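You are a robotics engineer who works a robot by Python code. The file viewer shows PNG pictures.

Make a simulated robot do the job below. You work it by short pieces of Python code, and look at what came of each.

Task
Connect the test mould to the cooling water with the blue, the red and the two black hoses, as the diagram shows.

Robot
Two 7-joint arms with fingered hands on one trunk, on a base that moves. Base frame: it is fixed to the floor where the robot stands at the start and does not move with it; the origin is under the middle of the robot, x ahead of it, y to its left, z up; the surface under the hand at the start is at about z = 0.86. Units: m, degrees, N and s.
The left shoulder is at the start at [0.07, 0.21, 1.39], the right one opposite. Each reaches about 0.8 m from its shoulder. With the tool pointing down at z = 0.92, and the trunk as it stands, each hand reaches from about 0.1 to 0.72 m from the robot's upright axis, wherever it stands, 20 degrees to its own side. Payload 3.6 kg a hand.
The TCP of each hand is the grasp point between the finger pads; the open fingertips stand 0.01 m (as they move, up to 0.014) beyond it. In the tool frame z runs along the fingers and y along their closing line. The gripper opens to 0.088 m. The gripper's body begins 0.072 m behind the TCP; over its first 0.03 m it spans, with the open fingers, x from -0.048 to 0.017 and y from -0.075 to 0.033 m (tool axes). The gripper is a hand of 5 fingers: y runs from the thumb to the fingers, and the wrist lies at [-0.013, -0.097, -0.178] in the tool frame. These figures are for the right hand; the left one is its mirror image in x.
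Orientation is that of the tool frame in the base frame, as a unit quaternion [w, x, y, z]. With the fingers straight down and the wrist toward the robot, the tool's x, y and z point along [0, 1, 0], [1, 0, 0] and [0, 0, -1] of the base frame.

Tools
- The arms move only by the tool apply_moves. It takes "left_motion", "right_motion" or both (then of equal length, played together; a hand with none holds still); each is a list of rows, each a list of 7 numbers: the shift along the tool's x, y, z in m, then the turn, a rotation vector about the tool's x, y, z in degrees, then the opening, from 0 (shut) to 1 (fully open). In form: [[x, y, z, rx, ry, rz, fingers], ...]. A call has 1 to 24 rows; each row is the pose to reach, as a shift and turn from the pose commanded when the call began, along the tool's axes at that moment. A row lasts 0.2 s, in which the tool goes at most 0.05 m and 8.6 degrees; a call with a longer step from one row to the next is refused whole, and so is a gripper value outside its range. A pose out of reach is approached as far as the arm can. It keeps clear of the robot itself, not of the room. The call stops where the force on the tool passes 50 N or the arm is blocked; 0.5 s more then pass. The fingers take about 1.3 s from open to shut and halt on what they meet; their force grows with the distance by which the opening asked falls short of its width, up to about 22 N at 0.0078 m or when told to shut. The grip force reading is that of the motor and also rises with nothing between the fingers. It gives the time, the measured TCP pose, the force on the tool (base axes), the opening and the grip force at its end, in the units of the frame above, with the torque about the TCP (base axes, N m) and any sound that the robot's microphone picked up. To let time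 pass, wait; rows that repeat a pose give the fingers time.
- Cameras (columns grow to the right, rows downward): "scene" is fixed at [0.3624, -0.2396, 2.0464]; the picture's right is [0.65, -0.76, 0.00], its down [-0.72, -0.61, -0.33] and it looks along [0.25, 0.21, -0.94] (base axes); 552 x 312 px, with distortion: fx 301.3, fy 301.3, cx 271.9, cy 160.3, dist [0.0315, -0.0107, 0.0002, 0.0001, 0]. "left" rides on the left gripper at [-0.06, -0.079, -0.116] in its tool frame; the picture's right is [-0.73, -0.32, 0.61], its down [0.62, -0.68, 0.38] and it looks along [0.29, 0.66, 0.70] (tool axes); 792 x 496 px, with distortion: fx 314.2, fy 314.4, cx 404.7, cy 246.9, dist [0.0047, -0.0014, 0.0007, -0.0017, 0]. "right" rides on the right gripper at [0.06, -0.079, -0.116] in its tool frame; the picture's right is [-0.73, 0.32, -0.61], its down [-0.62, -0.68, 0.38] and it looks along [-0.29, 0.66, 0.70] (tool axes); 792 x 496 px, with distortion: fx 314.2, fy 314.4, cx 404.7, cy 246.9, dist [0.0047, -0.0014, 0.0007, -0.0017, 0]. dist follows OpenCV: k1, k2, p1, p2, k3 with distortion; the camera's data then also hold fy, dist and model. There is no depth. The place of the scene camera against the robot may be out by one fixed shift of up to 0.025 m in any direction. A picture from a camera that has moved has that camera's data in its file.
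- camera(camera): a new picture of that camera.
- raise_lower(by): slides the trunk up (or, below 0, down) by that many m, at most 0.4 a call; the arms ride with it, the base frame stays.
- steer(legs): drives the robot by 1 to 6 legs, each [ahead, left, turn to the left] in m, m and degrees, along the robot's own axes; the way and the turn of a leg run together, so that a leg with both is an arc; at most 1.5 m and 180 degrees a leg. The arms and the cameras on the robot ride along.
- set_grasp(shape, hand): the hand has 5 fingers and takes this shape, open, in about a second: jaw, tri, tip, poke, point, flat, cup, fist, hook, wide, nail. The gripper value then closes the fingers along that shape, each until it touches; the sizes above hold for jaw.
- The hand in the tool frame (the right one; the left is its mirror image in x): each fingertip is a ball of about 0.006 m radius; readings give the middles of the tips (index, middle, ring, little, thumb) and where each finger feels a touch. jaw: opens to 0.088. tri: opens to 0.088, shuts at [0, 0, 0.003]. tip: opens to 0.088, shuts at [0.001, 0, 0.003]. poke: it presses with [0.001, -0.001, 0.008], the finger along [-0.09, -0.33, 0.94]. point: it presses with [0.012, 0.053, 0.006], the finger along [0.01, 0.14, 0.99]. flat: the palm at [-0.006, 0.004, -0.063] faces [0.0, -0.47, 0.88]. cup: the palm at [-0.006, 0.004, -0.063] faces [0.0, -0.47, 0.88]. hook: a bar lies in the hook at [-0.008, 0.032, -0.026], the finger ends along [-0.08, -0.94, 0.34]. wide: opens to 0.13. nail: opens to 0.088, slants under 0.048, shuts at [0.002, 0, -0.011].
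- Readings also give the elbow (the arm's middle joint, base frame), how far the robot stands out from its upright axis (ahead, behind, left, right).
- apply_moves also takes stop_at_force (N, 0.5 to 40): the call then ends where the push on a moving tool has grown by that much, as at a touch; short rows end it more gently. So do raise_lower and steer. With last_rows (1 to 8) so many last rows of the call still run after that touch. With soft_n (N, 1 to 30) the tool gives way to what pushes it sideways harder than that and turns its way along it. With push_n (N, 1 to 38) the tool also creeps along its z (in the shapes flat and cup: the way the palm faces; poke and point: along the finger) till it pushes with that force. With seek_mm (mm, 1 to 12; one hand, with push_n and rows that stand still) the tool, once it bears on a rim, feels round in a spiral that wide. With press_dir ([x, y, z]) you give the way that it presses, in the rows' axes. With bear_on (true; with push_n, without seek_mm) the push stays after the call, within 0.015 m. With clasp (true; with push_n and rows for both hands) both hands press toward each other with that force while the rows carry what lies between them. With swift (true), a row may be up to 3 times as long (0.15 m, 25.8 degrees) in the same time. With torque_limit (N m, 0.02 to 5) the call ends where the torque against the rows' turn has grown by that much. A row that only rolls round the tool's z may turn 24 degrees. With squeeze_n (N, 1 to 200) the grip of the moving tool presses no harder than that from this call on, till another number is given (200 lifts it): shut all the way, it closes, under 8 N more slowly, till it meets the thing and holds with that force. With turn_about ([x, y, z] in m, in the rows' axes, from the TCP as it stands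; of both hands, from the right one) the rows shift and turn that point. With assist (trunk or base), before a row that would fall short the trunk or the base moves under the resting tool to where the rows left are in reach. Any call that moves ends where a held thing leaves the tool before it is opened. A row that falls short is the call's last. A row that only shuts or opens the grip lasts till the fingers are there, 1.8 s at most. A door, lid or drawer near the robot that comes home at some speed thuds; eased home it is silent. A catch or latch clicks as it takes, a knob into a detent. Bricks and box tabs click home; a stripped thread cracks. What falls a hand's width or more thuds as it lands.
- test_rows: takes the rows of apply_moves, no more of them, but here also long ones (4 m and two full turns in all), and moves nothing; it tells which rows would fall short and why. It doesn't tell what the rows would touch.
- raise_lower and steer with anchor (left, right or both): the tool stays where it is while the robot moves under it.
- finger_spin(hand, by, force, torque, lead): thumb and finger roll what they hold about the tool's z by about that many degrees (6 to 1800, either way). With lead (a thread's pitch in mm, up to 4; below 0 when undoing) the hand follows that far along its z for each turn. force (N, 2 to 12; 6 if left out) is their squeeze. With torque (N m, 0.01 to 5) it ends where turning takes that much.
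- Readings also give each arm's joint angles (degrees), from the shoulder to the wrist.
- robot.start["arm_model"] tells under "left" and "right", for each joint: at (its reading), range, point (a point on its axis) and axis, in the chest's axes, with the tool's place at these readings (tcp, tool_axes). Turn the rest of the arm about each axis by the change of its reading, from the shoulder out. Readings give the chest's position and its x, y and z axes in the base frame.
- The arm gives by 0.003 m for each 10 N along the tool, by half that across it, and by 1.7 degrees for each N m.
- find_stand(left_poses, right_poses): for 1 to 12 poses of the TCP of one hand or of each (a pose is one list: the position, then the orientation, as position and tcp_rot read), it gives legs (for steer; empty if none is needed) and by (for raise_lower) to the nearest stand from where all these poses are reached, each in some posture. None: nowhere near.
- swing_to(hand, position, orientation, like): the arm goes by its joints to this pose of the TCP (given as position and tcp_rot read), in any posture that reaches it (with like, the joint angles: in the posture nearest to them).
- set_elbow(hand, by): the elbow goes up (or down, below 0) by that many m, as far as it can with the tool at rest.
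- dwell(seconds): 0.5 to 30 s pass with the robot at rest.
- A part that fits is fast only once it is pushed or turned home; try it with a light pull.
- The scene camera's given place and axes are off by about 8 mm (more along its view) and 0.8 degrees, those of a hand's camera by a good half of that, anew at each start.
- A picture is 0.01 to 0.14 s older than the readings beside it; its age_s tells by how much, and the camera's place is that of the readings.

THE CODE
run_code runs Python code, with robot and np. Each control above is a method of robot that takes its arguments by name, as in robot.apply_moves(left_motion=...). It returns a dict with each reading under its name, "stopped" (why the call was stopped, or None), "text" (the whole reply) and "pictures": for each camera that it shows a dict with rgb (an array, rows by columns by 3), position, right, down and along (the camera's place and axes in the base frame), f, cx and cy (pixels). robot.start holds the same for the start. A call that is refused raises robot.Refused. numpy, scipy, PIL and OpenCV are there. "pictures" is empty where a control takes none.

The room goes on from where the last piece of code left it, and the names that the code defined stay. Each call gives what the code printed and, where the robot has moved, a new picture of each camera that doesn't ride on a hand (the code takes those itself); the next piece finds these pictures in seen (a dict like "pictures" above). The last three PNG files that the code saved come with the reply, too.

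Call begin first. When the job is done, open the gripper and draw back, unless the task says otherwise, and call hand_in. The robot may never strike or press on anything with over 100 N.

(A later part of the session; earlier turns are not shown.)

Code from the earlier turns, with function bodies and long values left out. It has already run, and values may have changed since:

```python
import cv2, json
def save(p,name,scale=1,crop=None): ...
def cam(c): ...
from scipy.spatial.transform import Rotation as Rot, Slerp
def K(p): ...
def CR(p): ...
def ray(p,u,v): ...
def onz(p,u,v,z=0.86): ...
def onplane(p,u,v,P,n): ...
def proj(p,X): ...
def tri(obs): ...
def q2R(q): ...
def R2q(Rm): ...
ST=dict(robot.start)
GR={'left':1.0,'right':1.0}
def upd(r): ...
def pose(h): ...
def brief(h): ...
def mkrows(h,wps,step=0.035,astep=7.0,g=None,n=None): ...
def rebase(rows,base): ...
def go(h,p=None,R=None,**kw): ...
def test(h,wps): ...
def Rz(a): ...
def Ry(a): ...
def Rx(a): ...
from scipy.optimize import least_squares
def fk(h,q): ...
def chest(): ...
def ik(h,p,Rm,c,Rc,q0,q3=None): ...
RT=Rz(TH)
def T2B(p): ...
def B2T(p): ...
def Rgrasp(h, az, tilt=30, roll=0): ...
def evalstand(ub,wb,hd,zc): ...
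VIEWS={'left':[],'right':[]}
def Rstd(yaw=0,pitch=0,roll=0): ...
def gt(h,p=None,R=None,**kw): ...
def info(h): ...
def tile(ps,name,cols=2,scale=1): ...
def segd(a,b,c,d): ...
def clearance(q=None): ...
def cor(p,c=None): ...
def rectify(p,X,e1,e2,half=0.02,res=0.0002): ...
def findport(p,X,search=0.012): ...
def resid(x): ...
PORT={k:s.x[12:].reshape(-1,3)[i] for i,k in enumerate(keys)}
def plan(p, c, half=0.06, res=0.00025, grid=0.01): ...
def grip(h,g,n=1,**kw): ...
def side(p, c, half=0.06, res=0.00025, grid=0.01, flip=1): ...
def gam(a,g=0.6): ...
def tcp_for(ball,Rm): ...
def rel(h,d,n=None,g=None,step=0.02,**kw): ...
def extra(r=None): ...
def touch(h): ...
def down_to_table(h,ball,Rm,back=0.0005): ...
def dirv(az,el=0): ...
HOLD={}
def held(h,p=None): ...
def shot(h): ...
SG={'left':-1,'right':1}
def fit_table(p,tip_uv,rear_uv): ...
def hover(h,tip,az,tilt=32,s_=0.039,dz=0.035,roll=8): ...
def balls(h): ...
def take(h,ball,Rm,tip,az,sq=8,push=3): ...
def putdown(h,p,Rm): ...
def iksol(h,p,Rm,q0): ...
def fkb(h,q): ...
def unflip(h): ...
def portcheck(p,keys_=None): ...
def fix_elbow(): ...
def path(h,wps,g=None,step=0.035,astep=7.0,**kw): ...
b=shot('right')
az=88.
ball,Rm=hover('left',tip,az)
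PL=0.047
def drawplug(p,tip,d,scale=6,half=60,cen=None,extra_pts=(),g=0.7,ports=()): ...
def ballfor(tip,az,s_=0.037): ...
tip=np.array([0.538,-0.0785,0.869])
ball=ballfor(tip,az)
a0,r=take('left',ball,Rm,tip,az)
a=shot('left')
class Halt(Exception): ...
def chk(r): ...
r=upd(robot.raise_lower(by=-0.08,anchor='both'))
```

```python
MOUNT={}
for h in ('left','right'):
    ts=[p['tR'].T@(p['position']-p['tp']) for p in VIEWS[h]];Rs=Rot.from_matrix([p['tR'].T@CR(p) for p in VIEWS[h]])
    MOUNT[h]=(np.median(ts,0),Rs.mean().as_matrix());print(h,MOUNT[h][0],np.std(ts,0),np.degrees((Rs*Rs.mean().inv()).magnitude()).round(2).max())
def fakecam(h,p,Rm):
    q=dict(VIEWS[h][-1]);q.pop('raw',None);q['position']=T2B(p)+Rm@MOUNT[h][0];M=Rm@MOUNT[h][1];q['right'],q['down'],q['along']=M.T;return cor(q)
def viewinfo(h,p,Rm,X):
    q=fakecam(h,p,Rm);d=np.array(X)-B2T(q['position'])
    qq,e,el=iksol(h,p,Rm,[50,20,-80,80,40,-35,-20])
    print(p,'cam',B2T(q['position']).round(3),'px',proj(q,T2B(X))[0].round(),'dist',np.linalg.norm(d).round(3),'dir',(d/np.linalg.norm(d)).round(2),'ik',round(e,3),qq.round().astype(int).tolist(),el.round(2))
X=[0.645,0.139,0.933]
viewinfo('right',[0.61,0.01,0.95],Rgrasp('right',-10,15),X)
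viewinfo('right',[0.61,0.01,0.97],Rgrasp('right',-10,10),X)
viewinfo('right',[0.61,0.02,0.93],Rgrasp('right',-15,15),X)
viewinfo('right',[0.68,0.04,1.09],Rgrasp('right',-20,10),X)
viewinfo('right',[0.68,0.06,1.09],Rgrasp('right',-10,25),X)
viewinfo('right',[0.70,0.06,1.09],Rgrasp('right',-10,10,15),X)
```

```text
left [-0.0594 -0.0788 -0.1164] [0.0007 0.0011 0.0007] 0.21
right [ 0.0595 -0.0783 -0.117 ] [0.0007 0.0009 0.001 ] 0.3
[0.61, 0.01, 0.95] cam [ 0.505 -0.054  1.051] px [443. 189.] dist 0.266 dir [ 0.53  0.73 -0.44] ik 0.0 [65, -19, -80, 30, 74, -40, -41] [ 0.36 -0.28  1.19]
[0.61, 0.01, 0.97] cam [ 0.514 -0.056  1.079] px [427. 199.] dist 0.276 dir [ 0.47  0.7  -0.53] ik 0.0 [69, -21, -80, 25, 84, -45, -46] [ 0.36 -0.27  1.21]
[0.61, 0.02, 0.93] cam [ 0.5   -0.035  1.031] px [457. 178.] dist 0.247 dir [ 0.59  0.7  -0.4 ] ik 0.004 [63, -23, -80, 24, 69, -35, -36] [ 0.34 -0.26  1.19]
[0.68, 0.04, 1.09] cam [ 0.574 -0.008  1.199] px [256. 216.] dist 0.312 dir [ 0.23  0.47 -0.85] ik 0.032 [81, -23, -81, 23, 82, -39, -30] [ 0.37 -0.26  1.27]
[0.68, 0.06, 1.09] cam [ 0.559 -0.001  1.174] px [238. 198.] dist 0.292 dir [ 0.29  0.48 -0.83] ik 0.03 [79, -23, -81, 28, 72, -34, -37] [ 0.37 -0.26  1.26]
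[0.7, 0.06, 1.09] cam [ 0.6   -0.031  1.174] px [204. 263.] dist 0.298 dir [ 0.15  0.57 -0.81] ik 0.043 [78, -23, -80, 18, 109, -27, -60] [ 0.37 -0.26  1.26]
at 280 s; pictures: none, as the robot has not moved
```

```python
VA=([0.59,-0.03,0.945],Rgrasp('right',-15,15));VB=([0.63,-0.02,1.10],Rgrasp('right',-15,10))
viewinfo('right',*VA,X);viewinfo('right',*VB,X)
gt('right',[0.57,-0.25,1.10],Rgrasp('right',-15,15))
gt('right',*VB);b1=shot('right')
gt('right',[0.58,-0.03,1.08],VA[1]);gt('right',*VA);b2=shot('right');a=shot('left');touch('left')
tile([b1,b2],'r.png')
tile([drawplug(x,*held('left',x),scale=8,half=36,ports='R') for x in (b1,b2,a)],'s.png',3)
```

```text
[0.59, -0.03, 0.945] cam [ 0.48  -0.085  1.046] px [458. 158.] dist 0.3 dir [ 0.55  0.75 -0.38] ik 0.0 [61, -4, -80, 57, 55, -45, -17] [ 0.37 -0.35  1.17]
[0.63, -0.02, 1.1] cam [ 0.529 -0.077  1.209] px [323. 203.] dist 0.369 dir [ 0.31  0.59 -0.75] ik 0.0 [82, -9, -80, 47, 82, -55, -25] [ 0.4  -0.33  1.27]
right T [ 0.5695 -0.249   1.1014] elb [ 0.35 -0.58  1.25] F [-0.3  0.3 -0.6] w 0.0275 gf 0.1 j [76, 39, -77, 104, 75, -57, -16]
right T [ 0.6308 -0.0228  1.0984] elb [ 0.4  -0.34  1.27] F [-0.4 -0.4 -0.7] w 0.0275 gf 0.0 j [82, -7, -82, 50, 82, -54, -23]
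right T [ 0.5813 -0.0293  1.0796] elb [ 0.41 -0.39  1.27] F [ 0.4 -0.4  0.4] w 0.0275 gf 0.0 j [82, 2, -89, 74, 69, -51, -2]
right T [ 0.5894 -0.0292  0.9475] elb [ 0.38 -0.36  1.2 ] F [-0.5  0.1  0.2] w 0.0275 gf 0.1 j [69, -3, -94, 59, 64, -38, -10]
    left_touch: [[-0.0078, 0.0061, 0.0035], [0.0043, 0.0041, 0.0073], -, -, [-0.0012, -0.0093, 0.004]]
    tips [[-8.5, 9.2, 3.3], [8.2, 6.8, 3.3], [-0.3, -12.4, 2.8]] w 0.0055 gf 8.2
at 287 s; pictures: scene, r.png, s.png
```

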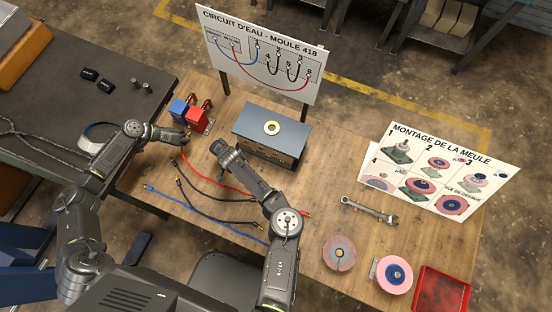

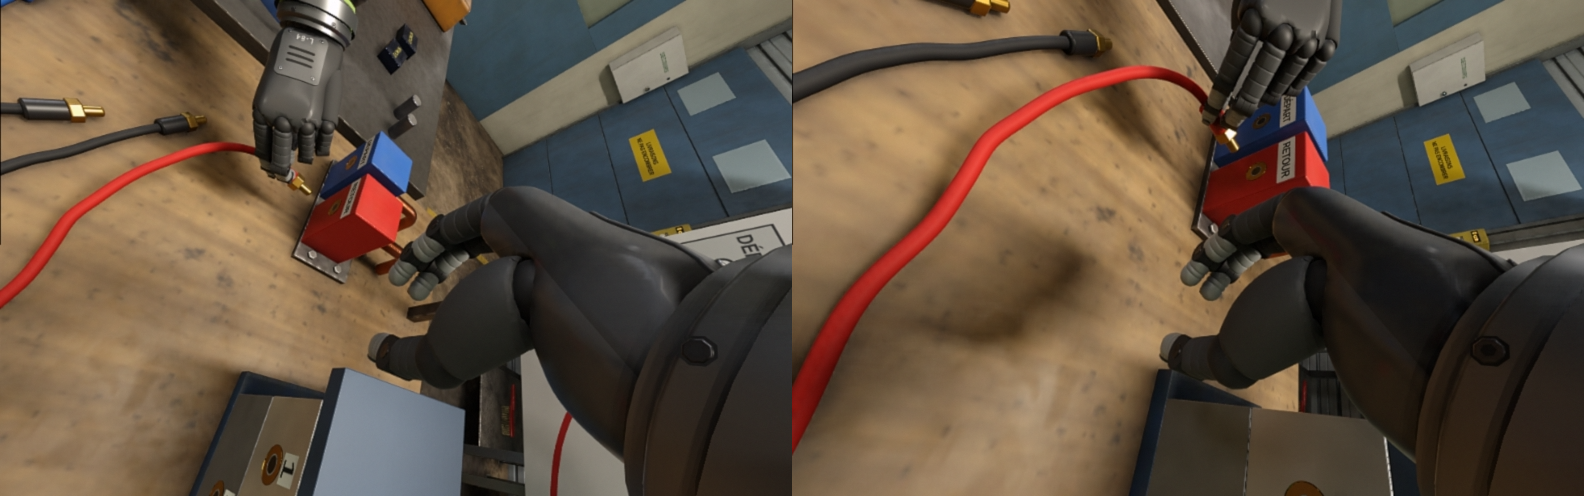

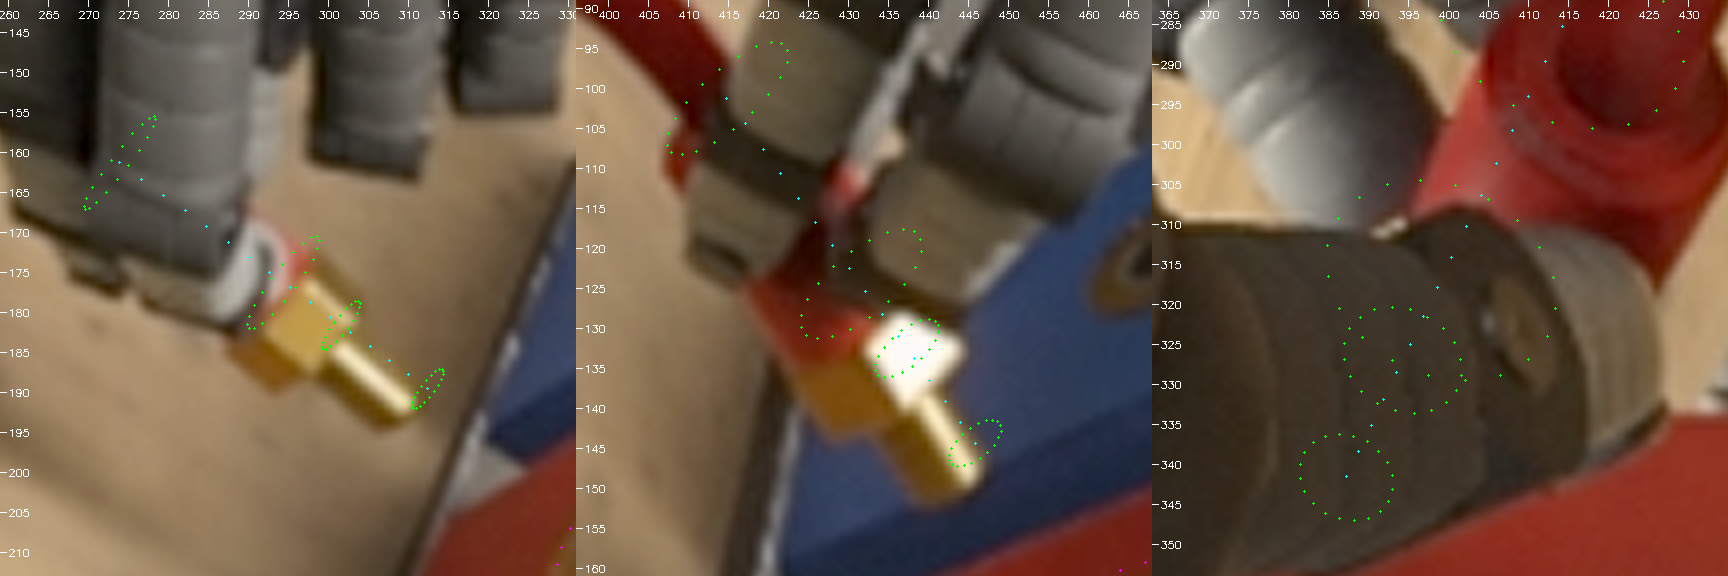

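```python
def anchor(p,keys_,verbose=True):
    # shift this view so that the ports seen in it land on their known places
    q=cor(p);ds=[]
    for k in keys_:
        o=findport(q,PORT[k],0.006)
        if o is not None and o[1]>0.75:
            oo,d=ray(q,*o[0]);v=PORT[k]-oo;ds.append(v-d*(v@d))
    if ds:
        sh=np.median(ds,0);raw=dict(p.get('raw',p));raw['position']=raw['position']+sh
        if verbose: print('anchored',len(ds),(B2T(sh)*1000).round(1))
        return raw
    print('no anchor');return p
def owncam(p,h):
    # own camera, placed by the tool pose stored with the picture
    q=dict(p.get('raw',p));tp,tR=p['poses'][h];q['position']=tp+tR@MOUNT[h][0];M=tR@MOUNT[h][1];q['right'],q['down'],q['along']=M.T;return q
def fitplug(h,obs,wprior=(0.004,0.25)):
    t0,d0=HOLD[h];a=np.cross(d0,[0,1.,0]);a/=np.linalg.norm(a);b=np.cross(d0,a)
    cams=[(cor(p),p['poses'][h],s_,np.array(uv,float),w) for p,s_,uv,w in obs]
    def mk(x): d=d0+a*x[3]+b*x[4];return t0+x[:3],d/np.linalg.norm(d)
    def f(x):
        t,d=mk(x);e=[]
        for q,(tp,tR),s_,uv,w in cams: e+=list((proj(q,tp+tR@(t-d*s_))[0]-uv)/w)
        g=(t-d*0.037)-(t0-d0*0.037)
        return np.array(e+list(g/wprior[0])+list(x[3:]/wprior[1]))
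    s=least_squares(f,np.zeros(5),x_scale=[.001]*3+[.02]*2)
    cov=np.linalg.inv(s.jac.T@s.jac);HOLD[h]=mk(s.x)
    t,d=held(h);print('res',s.fun.round(1),'sd',(np.sqrt(np.diag(cov))*[1000,1000,1000,57,57]).round(1))
    print('tip',t,'az',np.degrees(np.arctan2(d[1],d[0])).round(1),'el',np.degrees(np.arcsin(d[2])).round(1),'grip point in tool',((HOLD[h][0]-HOLD[h][1]*0.037)*1000).round(1))
B1,B2,A=anchor(b1,'RD'),anchor(b2,'RD'),owncam(a,'left')
fitplug('left',[(B1,0,(309.3,191.8),0.6),(B1,0.014,(299.5,183.7),0.8),(B2,0,(443.3,149.3),0.6),(B2,0.014,(435.5,138.3),0.9),(A,PL,(419.5,293),1.0)])
print(B2T(PORT['R']))
tile([drawplug(x,*held('left',x),scale=7,half=42,ports='R',cen=held('left')[0]-held('left')[1]*(0.005 if x is not A else 0.035)) for x in (B1,B2,A)],'s.png',3)
```

```text
anchored 1 [-0.1  0.4  0.3]
anchored 2 [-1.3  1.1  0.3]
res [ 0.9  1.3  0.5 -0.2 -0.4  0.4 -0.1 -2.1  0.2 -0.4 -0.1 -0.3  0.1  0.3 -0.4] sd [0.4 1.2 0.9 1.  2. ]
tip [0.6271 0.1366 0.9306] az -7.4 el -2.9 grip point in tool [-1.6 -2.4  4.3]
[0.6593 0.1393 0.933 ]
at 287 s; pictures: s.png
```

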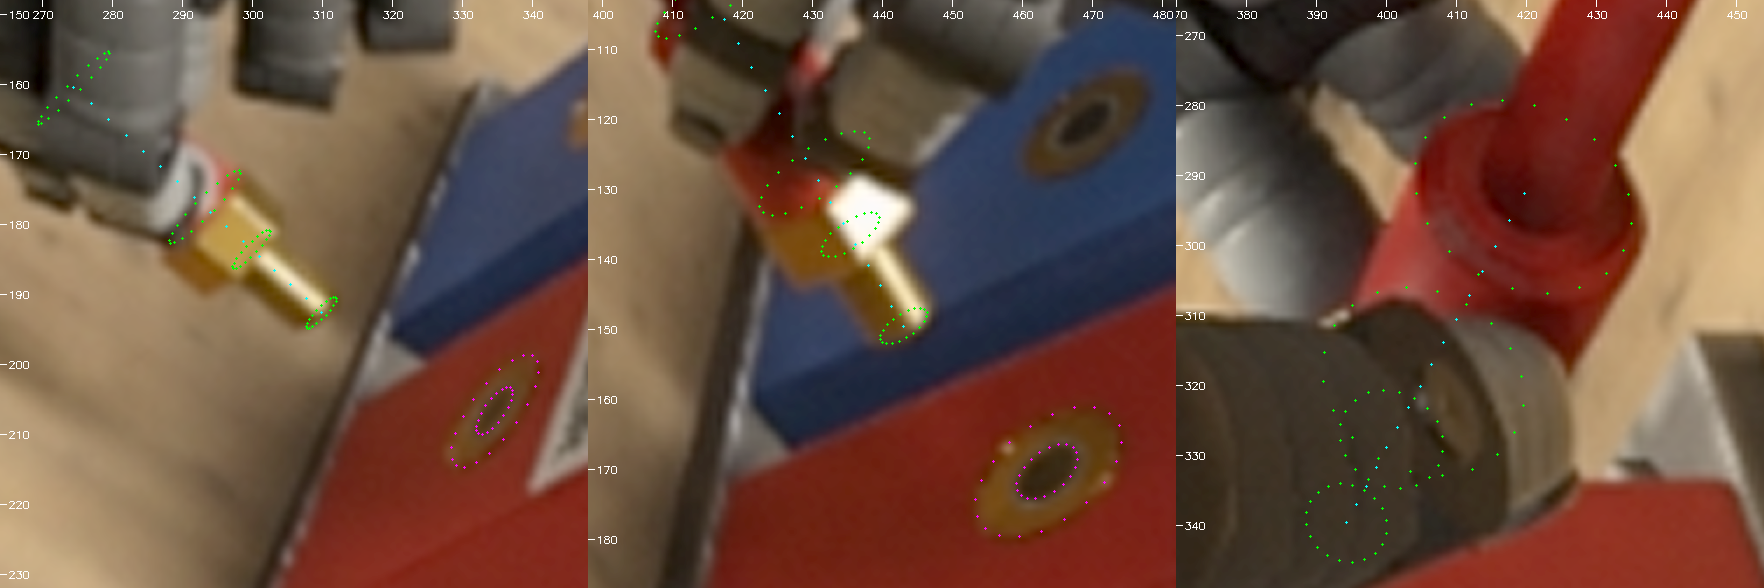

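```python
AX=dirv(-0.9)
def aim(h,k,gap,off=(0,0),turn=True,**kw):
    p,Rm=pose(h);t,d=HOLD[h]
    if turn:
        dw=Rm@d;v=np.cross(dw,T2B(AX));Rm=Rot.from_rotvec(v/np.linalg.norm(v)*np.arcsin(np.linalg.norm(v))).as_matrix()@Rm
    tgt=PORT[k]-T2B(AX)*gap+T2B([0,off[0],off[1]])
    kw.setdefault('step',0.01);kw.setdefault('astep',4)
    return go(h,tgt-Rm@t,Rm,**kw)
chk(aim('left','R',0.015));chk(aim('left','R',0.004,stop_at_force=2));info('left');touch('left');print(held('left'))
b2=shot('right');a=shot('left');B2,A=anchor(b2,'RD'),owncam(a,'left')
tile([drawplug(x,*held('left',x),scale=10,half=36,ports='R',cen=held('left')[0]-held('left')[1]*(0.012 if x is not A else 0.04)) for x in (B2,A)],'s.png',2)
```

```text
left T [0.6177 0.1381 0.9378] elb [0.23 0.23 1.13] F [ 1.  -0.  -0.5] w 0.0057 gf 7.7 j [29, 48, -30, 68, 106, -53, -115]
    left_touch: [[-0.0071, 0.0058, 0.0041], [0.0063, 0.0037, 0.0061], -, -, [-0.0012, -0.0096, 0.0036]]
    tips [[-8.5, 9.2, 3.3], [8.2, 6.8, 3.3], [-0.3, -12.4, 2.8]] w 0.0057 gf 7.7
(array([0.6557, 0.1394, 0.933 ]), array([ 0.9999, -0.0146, -0.0009]))
no anchor
at 290 s; pictures: scene, s.png
```

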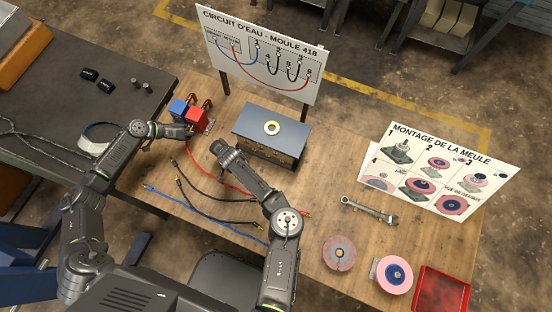

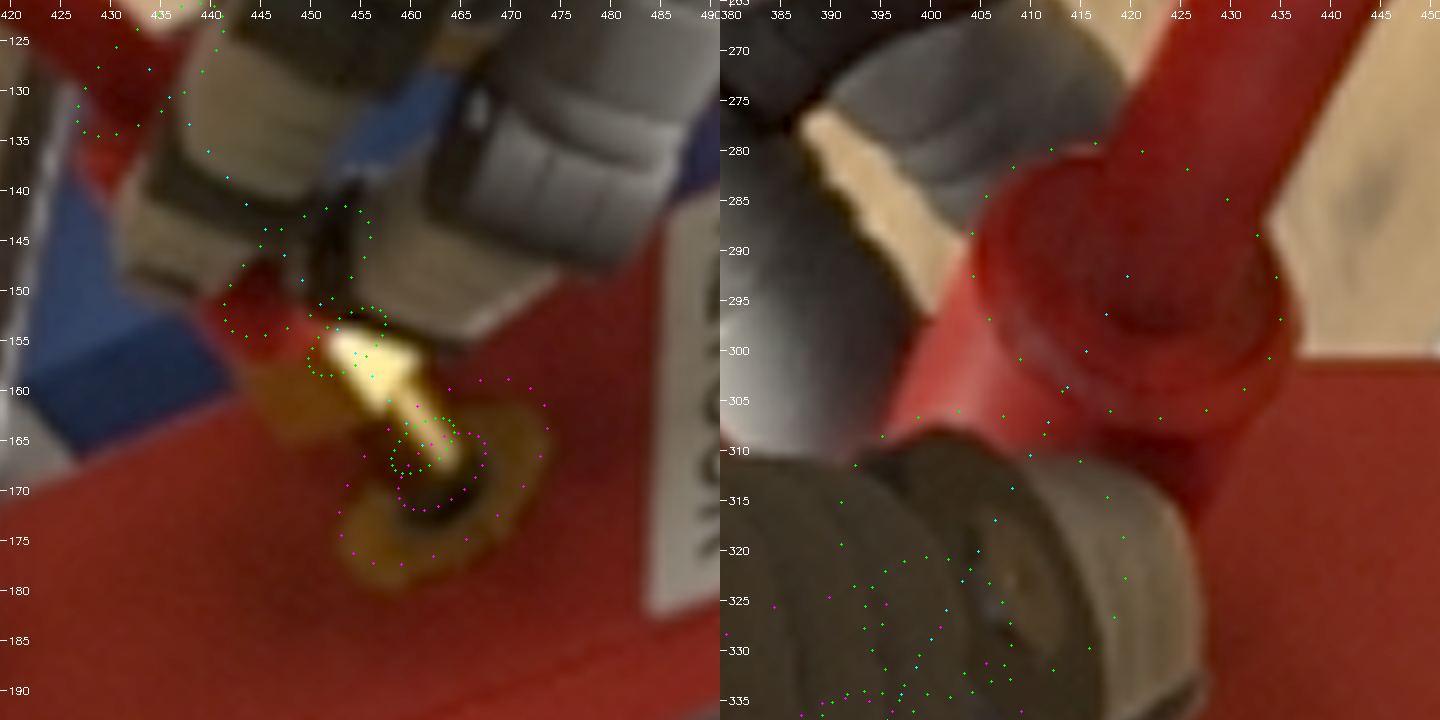

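```python
def depth(h,k):
    t,d=held(h);e=t-B2T(PORT[k]);print('depth mm',round(e@AX*1000,1),'lateral',((e-AX*(e@AX))[1:]*1000).round(1),'F',B2T(ST[h+'_force']).round(1))
def push(h,k,dist,f,step=0.001,**kw):
    r=rel(h,AX*dist,step=step,stop_at_force=f,**kw);depth(h,k);extra();return r
r=push('left','R',0.019,5)
b2=shot('right');a=shot('left');B2,A=b2,owncam(a,'left')
def look2(h,k,b,a,sc=10,half=36):
    A=owncam(a,h)
    tile([drawplug(x,*held(h,x),scale=sc,half=half,ports=k,cen=B2T(PORT[k])-AX*0.012 if x is not A else held(h)[0]-held(h)[1]*0.04) for x in (b,A)],'s.png',2)
look2('left','R',b2,a)
```

```text
STOPPED stopped in row 13 (left hand): the force on the tool changed by as much as was asked; the commanded pose now lies on the row's line, as far along as the tool got
depth mm 6.4 lateral [-0.3 -0.4] F [-0.8 -0.6 -0.3]
  > left_touch: [[-0.0069, 0.0065, 0.004], [0.0044, 0.0065, 0.0085], -, -, [-0.002, -0.0085, 0.0038]]
  > stopped in row 13 (left hand): the force on the tool changed by as much as was asked; the commanded pose now lies on the row's line, as far along as the tool got
at 293 s; pictures: scene, s.png
```

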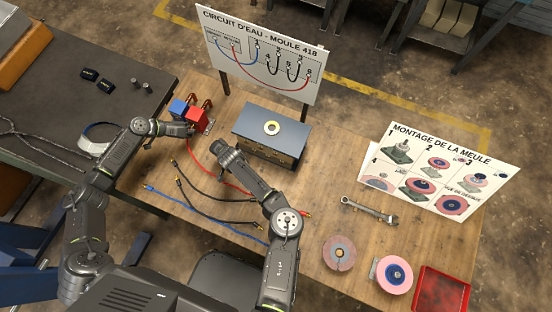

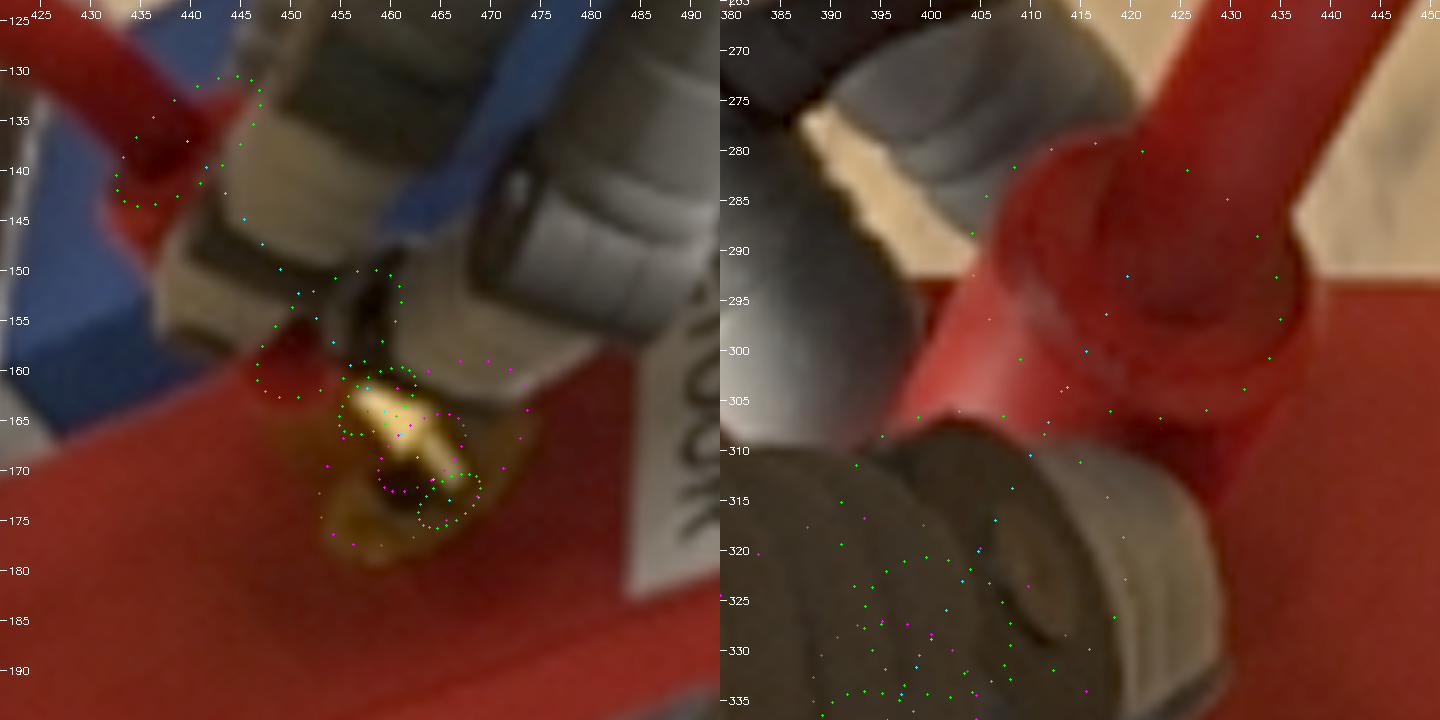

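```python
grip('left',0.0,squeeze_n=14);touch('left');depth('left','R')
for i in range(4):
    r=push('left','R',0.002,14);print('   w',ST['left_grip_width'],'gf',ST['left_grip_force'])
    if r['stopped']: break
b2=shot('right');a=shot('left');look2('left','R',b2,a)
```

```text
left_touch: [[-0.0118, 0.0032, 0.0032], [0.0035, 0.0051, 0.0101], -, -, [-0.0025, -0.0098, 0.0032]]
    tips [[-12.9, 5.5, 3.1], [7.2, 7.6, 2.9], [0.0, -12.4, 2.0]] w 0.0043 gf 13.7
depth mm 5.8 lateral [1.1 0.8] F [0.1 1.  0.1]
STOPPED stopped in row 2 (left hand): the held thing left the tool; the commanded pose is now the measured one
depth mm 5.2 lateral [-0.3 -0.9] F [1.  0.1 0.6]
  > stopped in row 2 (left hand): the held thing left the tool; the commanded pose is now the measured one
   w 0.0001 gf 7.7
at 295 s; pictures: scene, s.png
```

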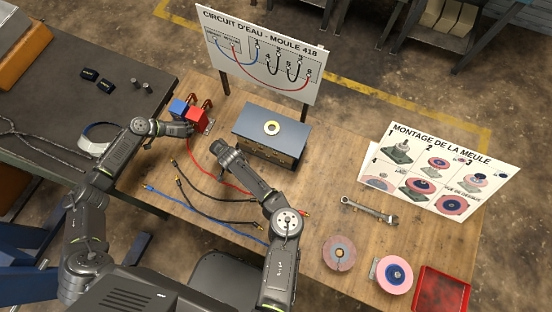

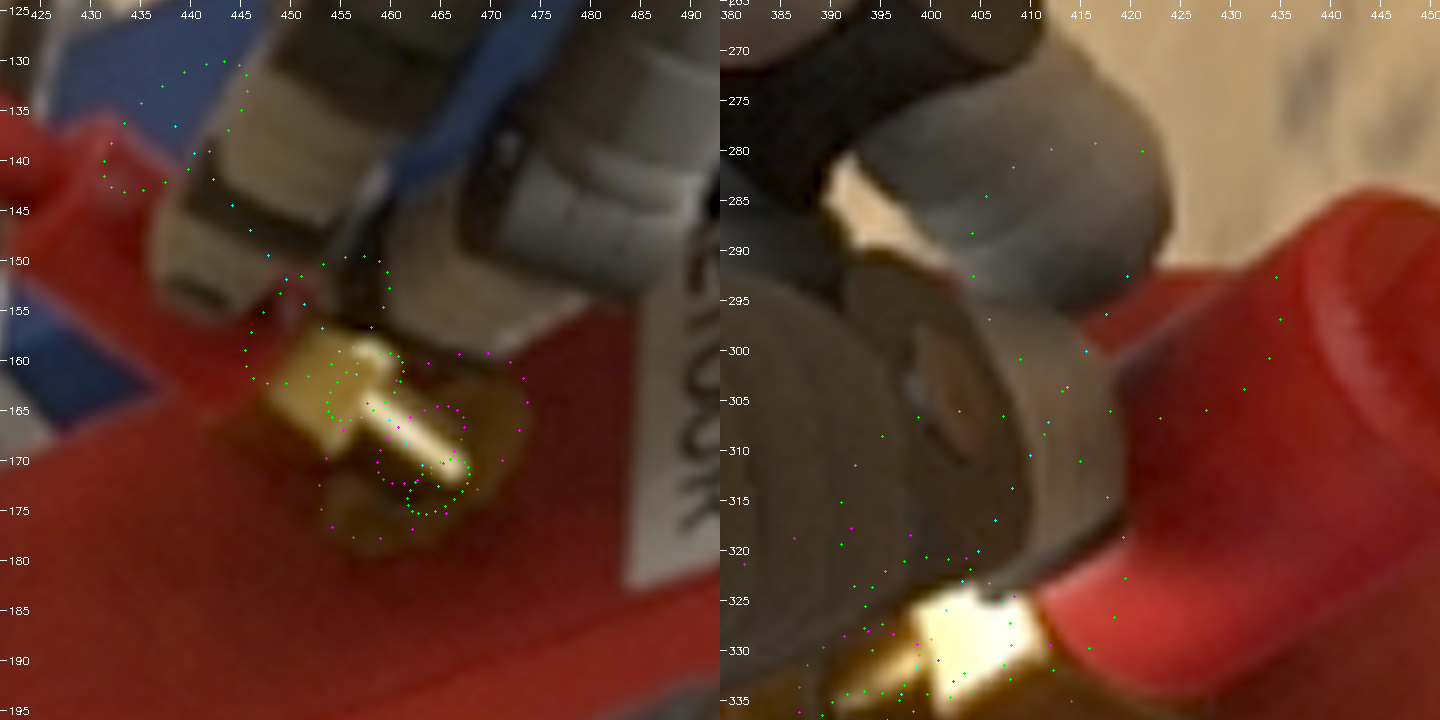

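```python
A=owncam(a,'left')
tile([drawplug(b2,*held('left'),scale=9,half=44,ports='R',cen=B2T(PORT['R'])-AX*0.025-[0,0,0.008]),drawplug(A,*held('left'),scale=7,half=57,ports='R',cen=B2T(PORT['R'])-AX*0.03-[0,0,0.012])[:792]],'s.png')
tile([a,b2],'l.png')
```

```text
at 295 s; pictures: s.png, l.png
```

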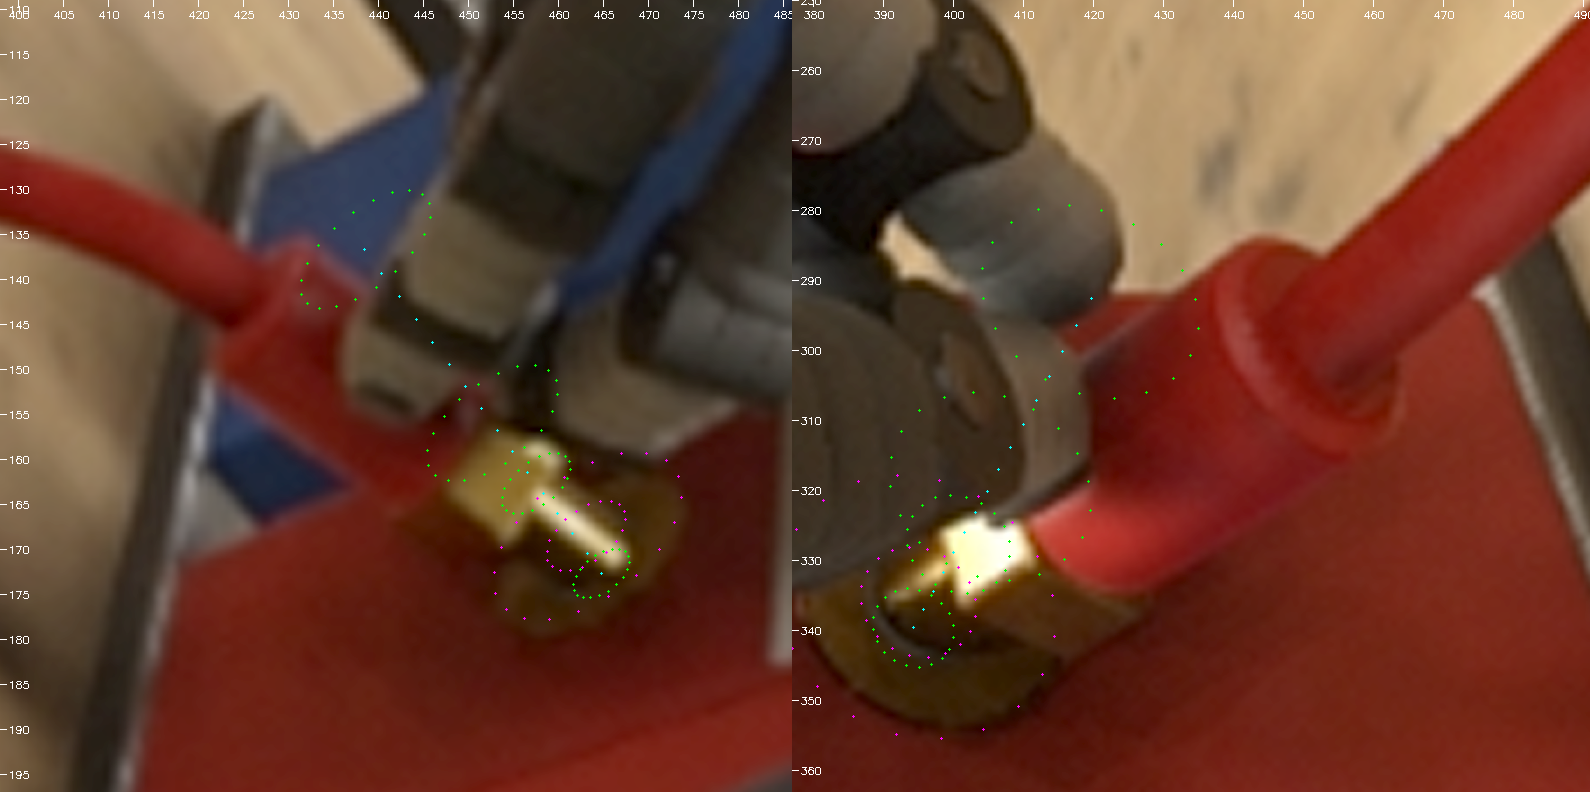

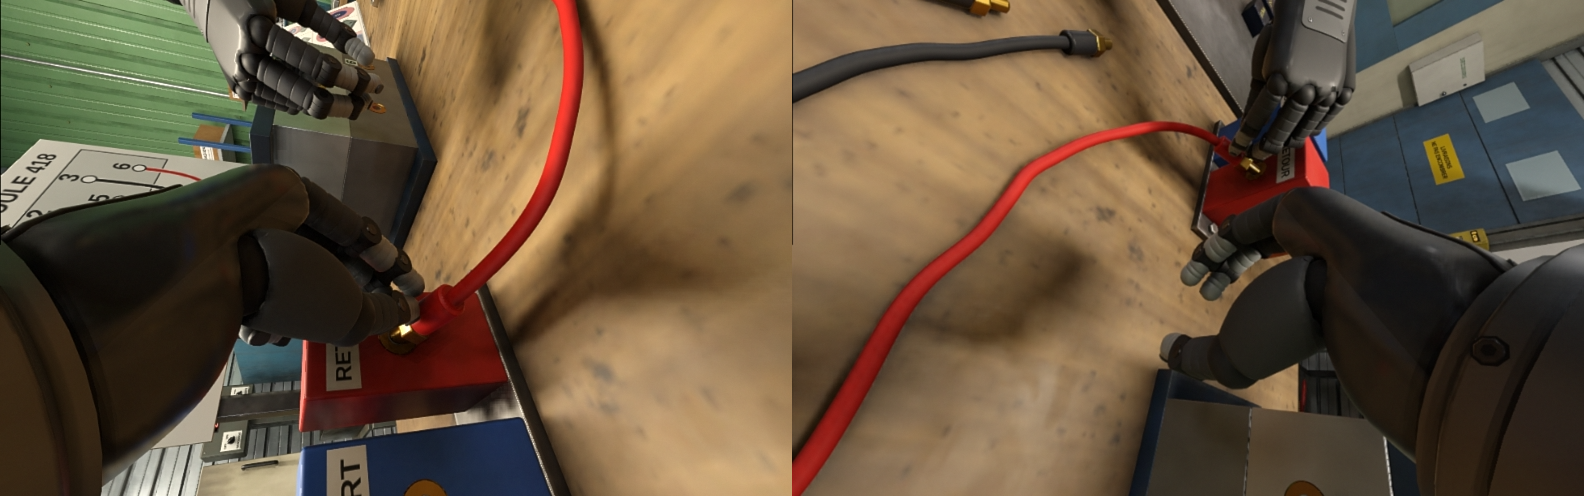

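```python
def shiftcam(p,X,uv):
    q=cor(p);oo,d=ray(q,*uv);v=X-oo;raw=dict(p.get('raw',p));raw['position']=raw['position']+v-d*(v@d);return raw
B2=shiftcam(b2,PORT['R'],(463.3,170));A2=shiftcam(A,PORT['R'],(396.3,335.5))
rear,e=tri([(cor(B2),427,143),(cor(A2),451,299.5)]);rear=B2T(rear);print(rear,e)
tp_,e=tri([(cor(B2),465,172),(cor(A2),394,337)]);tp_=B2T(tp_);print(tp_,e)
d=tp_-rear;print(np.linalg.norm(d));d/=np.linalg.norm(d);print('az',np.degrees(np.arctan2(d[1],d[0])),'el',np.degrees(np.arcsin(d[2])))
grip('left',0.12);grip('left',0.32)
b2=shot('right');a=shot('left');A=owncam(a,'left')
tile([drawplug(shiftcam(b2,PORT['R'],(463.3,170)),tp_,d,scale=9,half=44,ports='R'),drawplug(A,tp_,d,scale=7,half=57,ports='R')[:792]],'s.png')
```

```text
[0.6184 0.1431 0.9182] [0.0003 0.0003]
[0.6619 0.1388 0.9335] [0.0001 0.0001]
0.046285990272354506
az -5.602076773301591 el 19.318923395025813
at 297 s; pictures: scene, s.png
```

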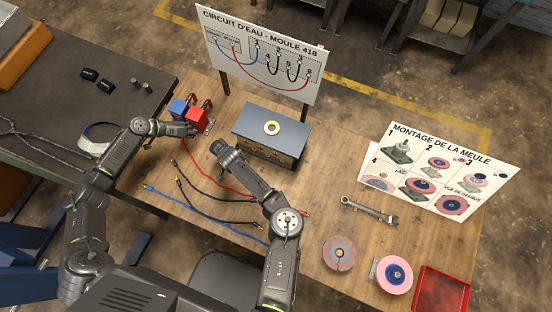

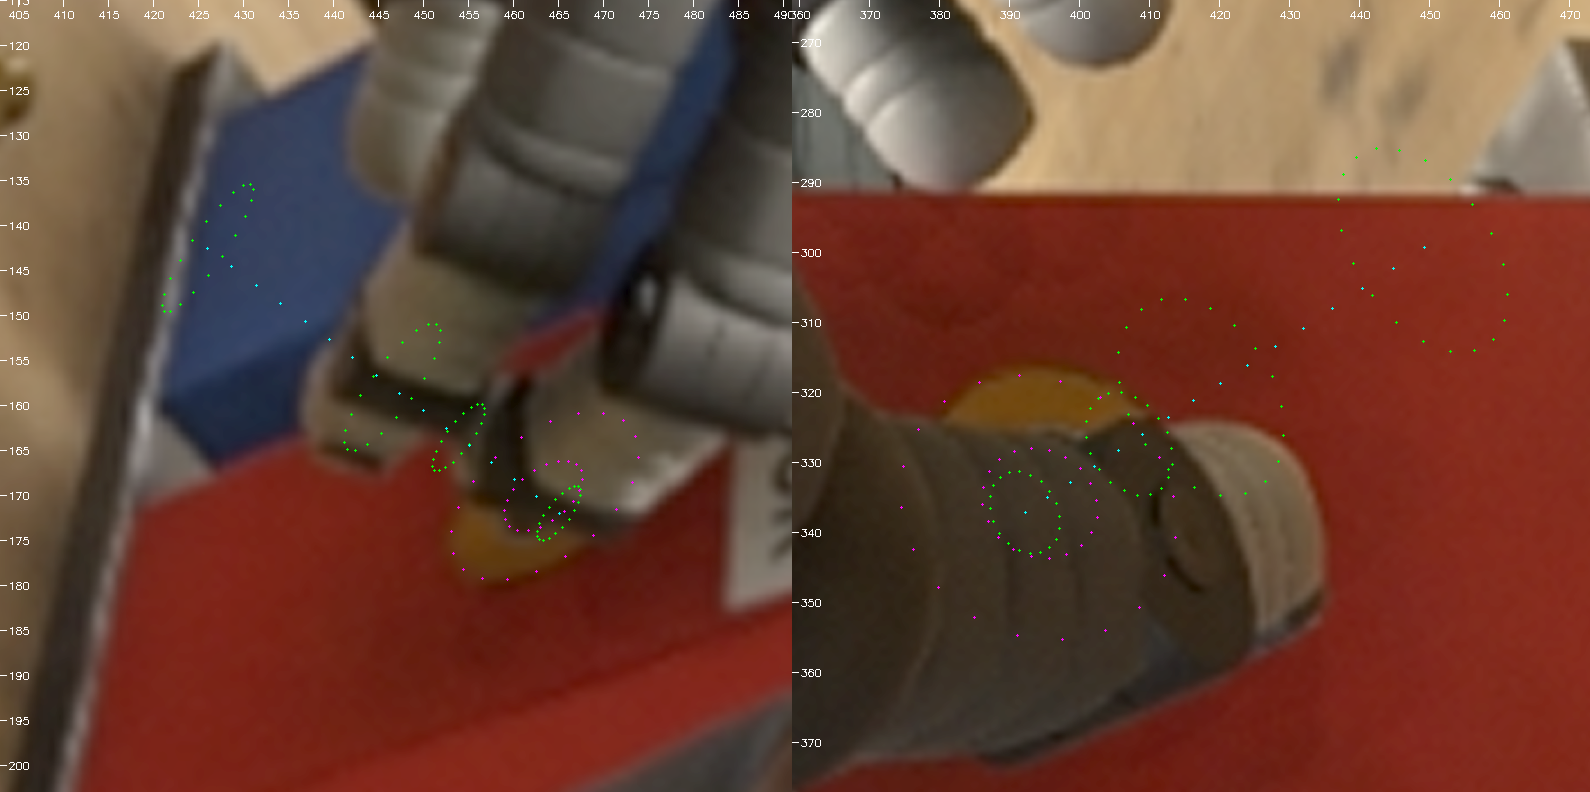

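```python
rel('left',[-0.03,0,0.02])
gt('right',[0.57,-0.20,1.0],Rgrasp('right',-15,15))
gt('left',[0.57,0.11,0.96],Rgrasp('left',15,30));print(clearance())
a=shot('left');save(a,'l.png',1.5);save(plan(a,[0.61,0.14,0.869],0.07,0.0002),'s.png')
```

```text
right T [ 0.5707 -0.2017  1.    ] elb [ 0.37 -0.54  1.23] F [-0.2  0.5  0.2] w 0.0275 gf 0.0 j [74, 31, -93, 95, 65, -41, -8]
off by 0.0051
left T [0.5707 0.1137 0.9635] elb [0.19 0.27 1.16] F [-0.3 -0.  -0.8] w 0.0256 gf 0.0 j [25, 60, -37, 95, 83, -42, -73]
0.10615744936539548
at 302 s; pictures: scene, l.png, s.png
```

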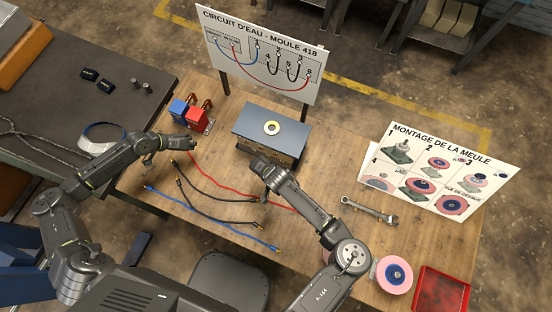

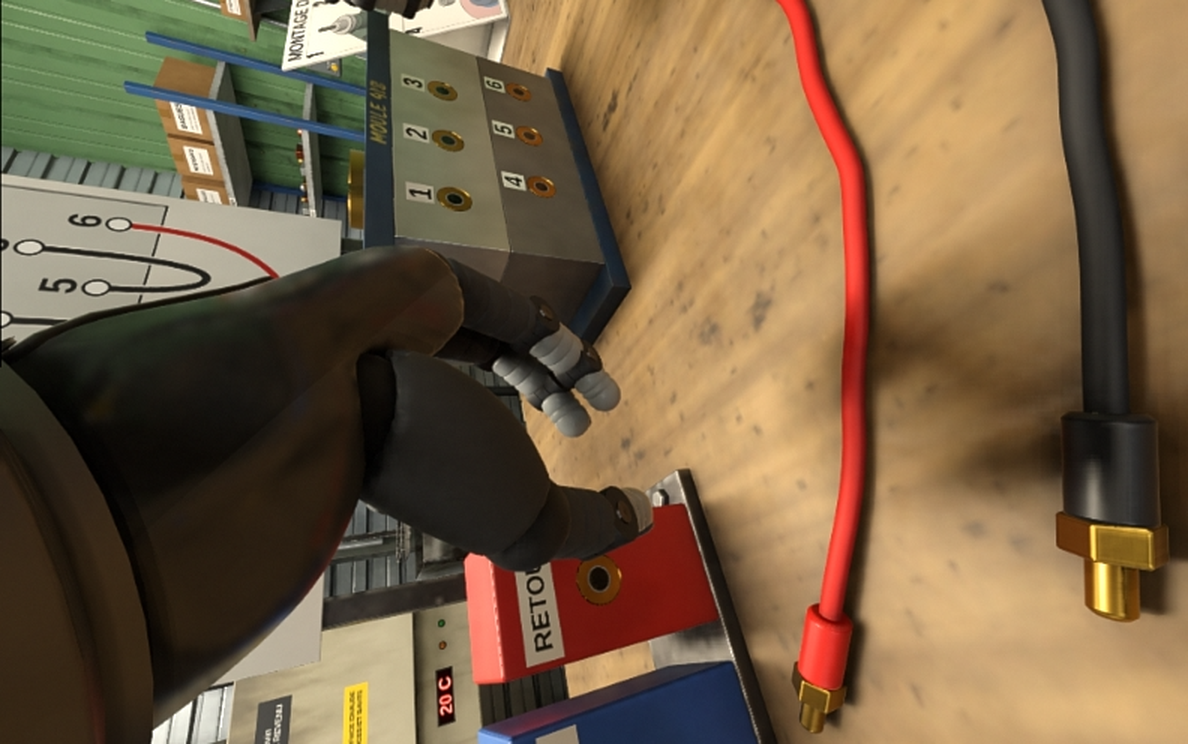

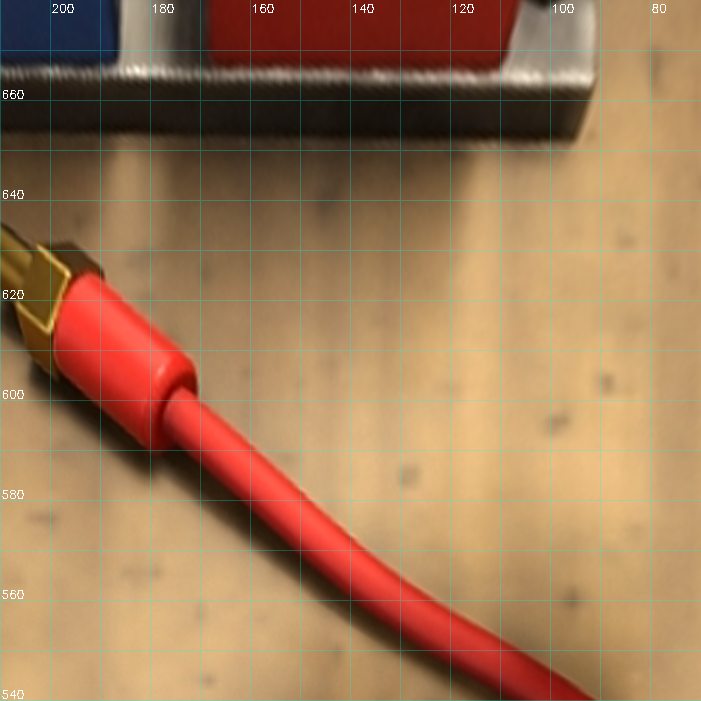

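```python
tip,az=fit_table(a,(541,484),(553,409));tip=tip-dirv(az)*0.0015;print(tip,az)
def hover(h,tip,az,tilt=32,s_=0.037,dz=0.035,roll=14):
    Rm=Rgrasp(h,az,tilt,SG[h]*roll);ball=ballfor(tip,az,s_)
    if GR[h]!=0.32: grip(h,0.32)
    gt(h,tcp_for(ball,Rm)+[0,0,dz],Rm);return ball,Rm
ball,Rm=hover('left',tip,az);print(clearance())
a1=shot('left')
tile([drawplug(a,tip,dirv(az)),drawplug(a1,tip,dirv(az))],'s.png')
```

```text
len 0.04834347936403562
[0.6289 0.211  0.869 ] 49.005921370109405
left T [0.6052 0.1797 0.9049] elb [0.16 0.24 1.11] F [0.3 0.4 0.4] w 0.0256 gf 0.1 j [12, 49, -25, 84, 51, -19, -37]
0.13205586774186007
at 307 s; pictures: scene, s.png
```

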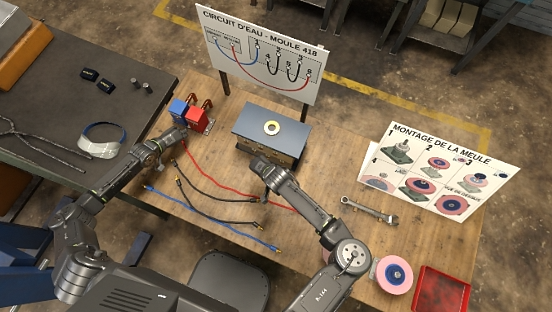

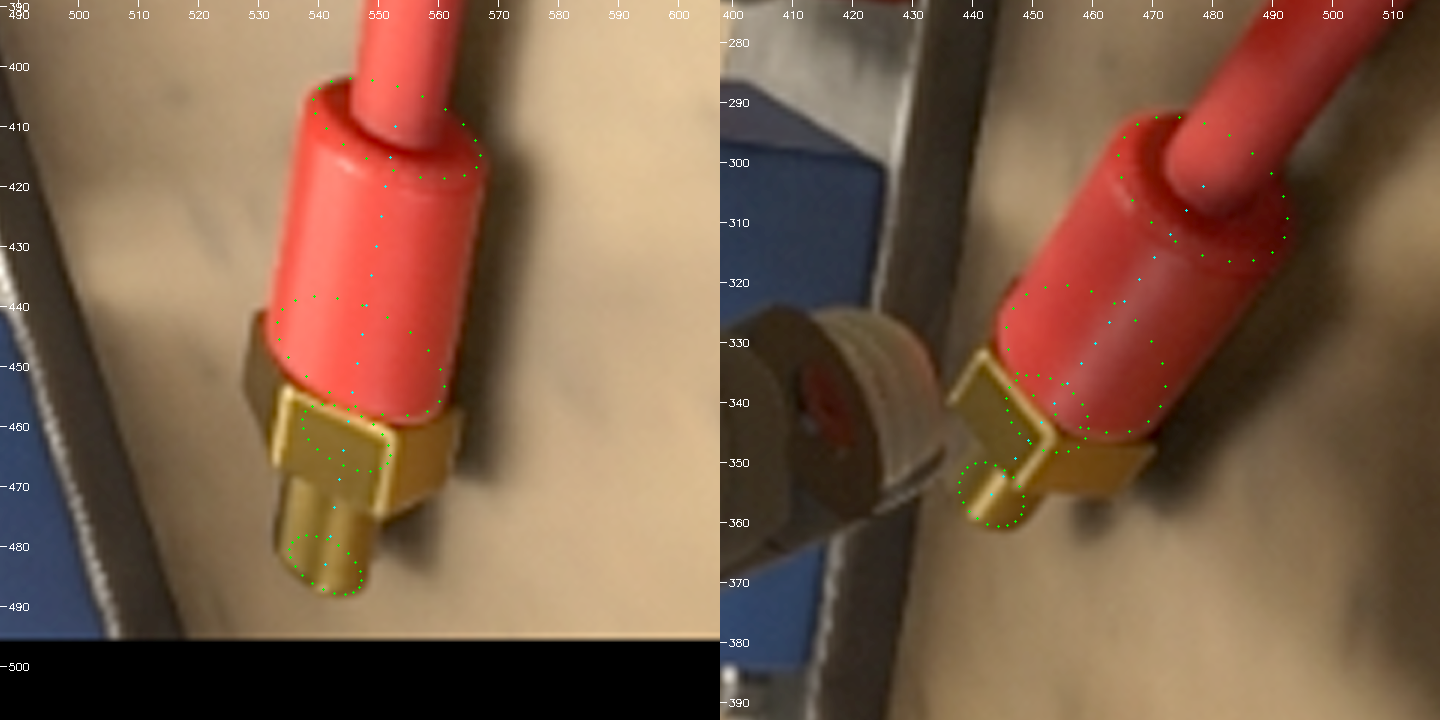

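```python
def pdir(h,d): return [float(x) for x in pose(h)[1].T@T2B(d)]
def take(h,ball,Rm,tip,az,sq=8,push_=5,lift=0.015):
    tg=tcp_for(ball,Rm)
    go(h,T2B(tg+[0,0,0.008]),Rm)
    go(h,T2B(tg+[0,0,-0.005]),Rm,step=0.002,stop_at_force=2.0)
    grip(h,0.2,squeeze_n=sq)
    grip(h,0.2,n=6,push_n=push_,press_dir=pdir(h,[0,0,-1]),bear_on=True);balls(h);info(h)
    grip(h,0.0,n=2,squeeze_n=sq,push_n=push_,press_dir=pdir(h,[0,0,-1]));touch(h);balls(h);info(h)
    p,Rl=pose(h);HOLD[h]=(Rl.T@(T2B(tip)-p),Rl.T@T2B(dirv(az)))
    a=shot(h)
    r=rel(h,[0,0,lift],step=0.004);touch(h)
    return a,r
def inhand(p,g=0.6):
    h=p['hand'];x0=360 if h=='left' else 350;y0=255
    return gam(cv2.resize(p['rgb'][y0:y0+90,x0:x0+100],None,fx=4,fy=4,interpolation=cv2.INTER_CUBIC),g)
a0,r=take('left',ball,Rm,tip,az)
ims=[inhand(a0),inhand(shot('left'))]
if not r['stopped']:
  for sq in [8,11,14,18]:
    r=grip('left',0.0,n=10,squeeze_n=sq);print(sq,r['stopped']);touch('left');ims.append(inhand(shot('left')))
    if r['stopped']: break
tile(ims,'s.png',3)
```

```text
balls [[0.6112, 0.169, 0.8699], [0.6174, 0.1794, 0.877], [0.5914, 0.1934, 0.8682]]
left T [0.6015 0.1829 0.8728] elb [0.17 0.23 1.1 ] F [ 0.3 -0.2  2.9] w 0.0196 gf 0.1 j [13, 48, -29, 78, 53, -15, -40]
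    left_touch: [[-0.0075, 0.0072, 0.0037], [0.0077, 0.007, 0.0048], -, -, [0.0008, -0.0096, 0.0026]]
    tips [[-7.1, 11.0, 3.3], [7.7, 10.4, 2.6], [2.1, -12.4, 1.7]] w 0.0135 gf 8.1
balls [[0.6081, 0.1707, 0.8681], [0.6141, 0.1816, 0.8762], [0.5943, 0.1917, 0.8686]]
left T [0.6016 0.1819 0.8719] elb [0.17 0.23 1.1 ] F [0.3 1.  3.2] w 0.0135 gf 8.1 j [13, 47, -29, 78, 53, -15, -40]
    left_touch: [[-0.0066, 0.0079, 0.0037], [0.0051, 0.0075, 0.007], -, -, [-0.0006, -0.0081, 0.0043]]
    tips [[-7.1, 11.0, 3.3], [7.7, 10.4, 2.6], [0.1, -12.1, 1.5]] w 0.0107 gf 5.6
8 None
    left_touch: [[-0.0073, 0.006, 0.003], [0.0052, 0.0069, 0.0066], -, -, [0.0003, -0.008, 0.0045]]
    tips [[-7.1, 11.0, 3.3], [7.7, 10.4, 2.6], [0.9, -11.8, 2.1]] w 0.0103 gf 5.2
11 None
    left_touch: [[-0.0071, 0.0066, 0.0025], [0.0051, 0.0068, 0.0068], -, -, [0.0003, -0.0079, 0.0027]]
    tips [[-7.1, 11.0, 3.3], [7.2, 10.1, 3.0], [2.1, -12.0, 2.6]] w 0.0107 gf 8.0
14 None
    left_touch: [[-0.0067, 0.0064, 0.0025], [0.0036, 0.0079, 0.0082], -, -, [-0.0001, -0.0081, 0.0032]]
    tips [[-7.8, 10.4, 3.3], [7.2, 10.1, 3.0], [0.5, -11.6, 2.3]] w 0.01 gf 9.7
18 None
    left_touch: [[-0.0068, 0.0083, 0.0046], [0.0043, 0.0066, 0.009], -, -, [-0.0008, -0.0066, 0.0039]]
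    tips [[-6.0, 10.9, 4.6], [7.5, 8.4, 3.7], [1.0, -10.2, 2.5]] w 0.0076 gf 12.4
at 323 s; pictures: scene, s.png
```

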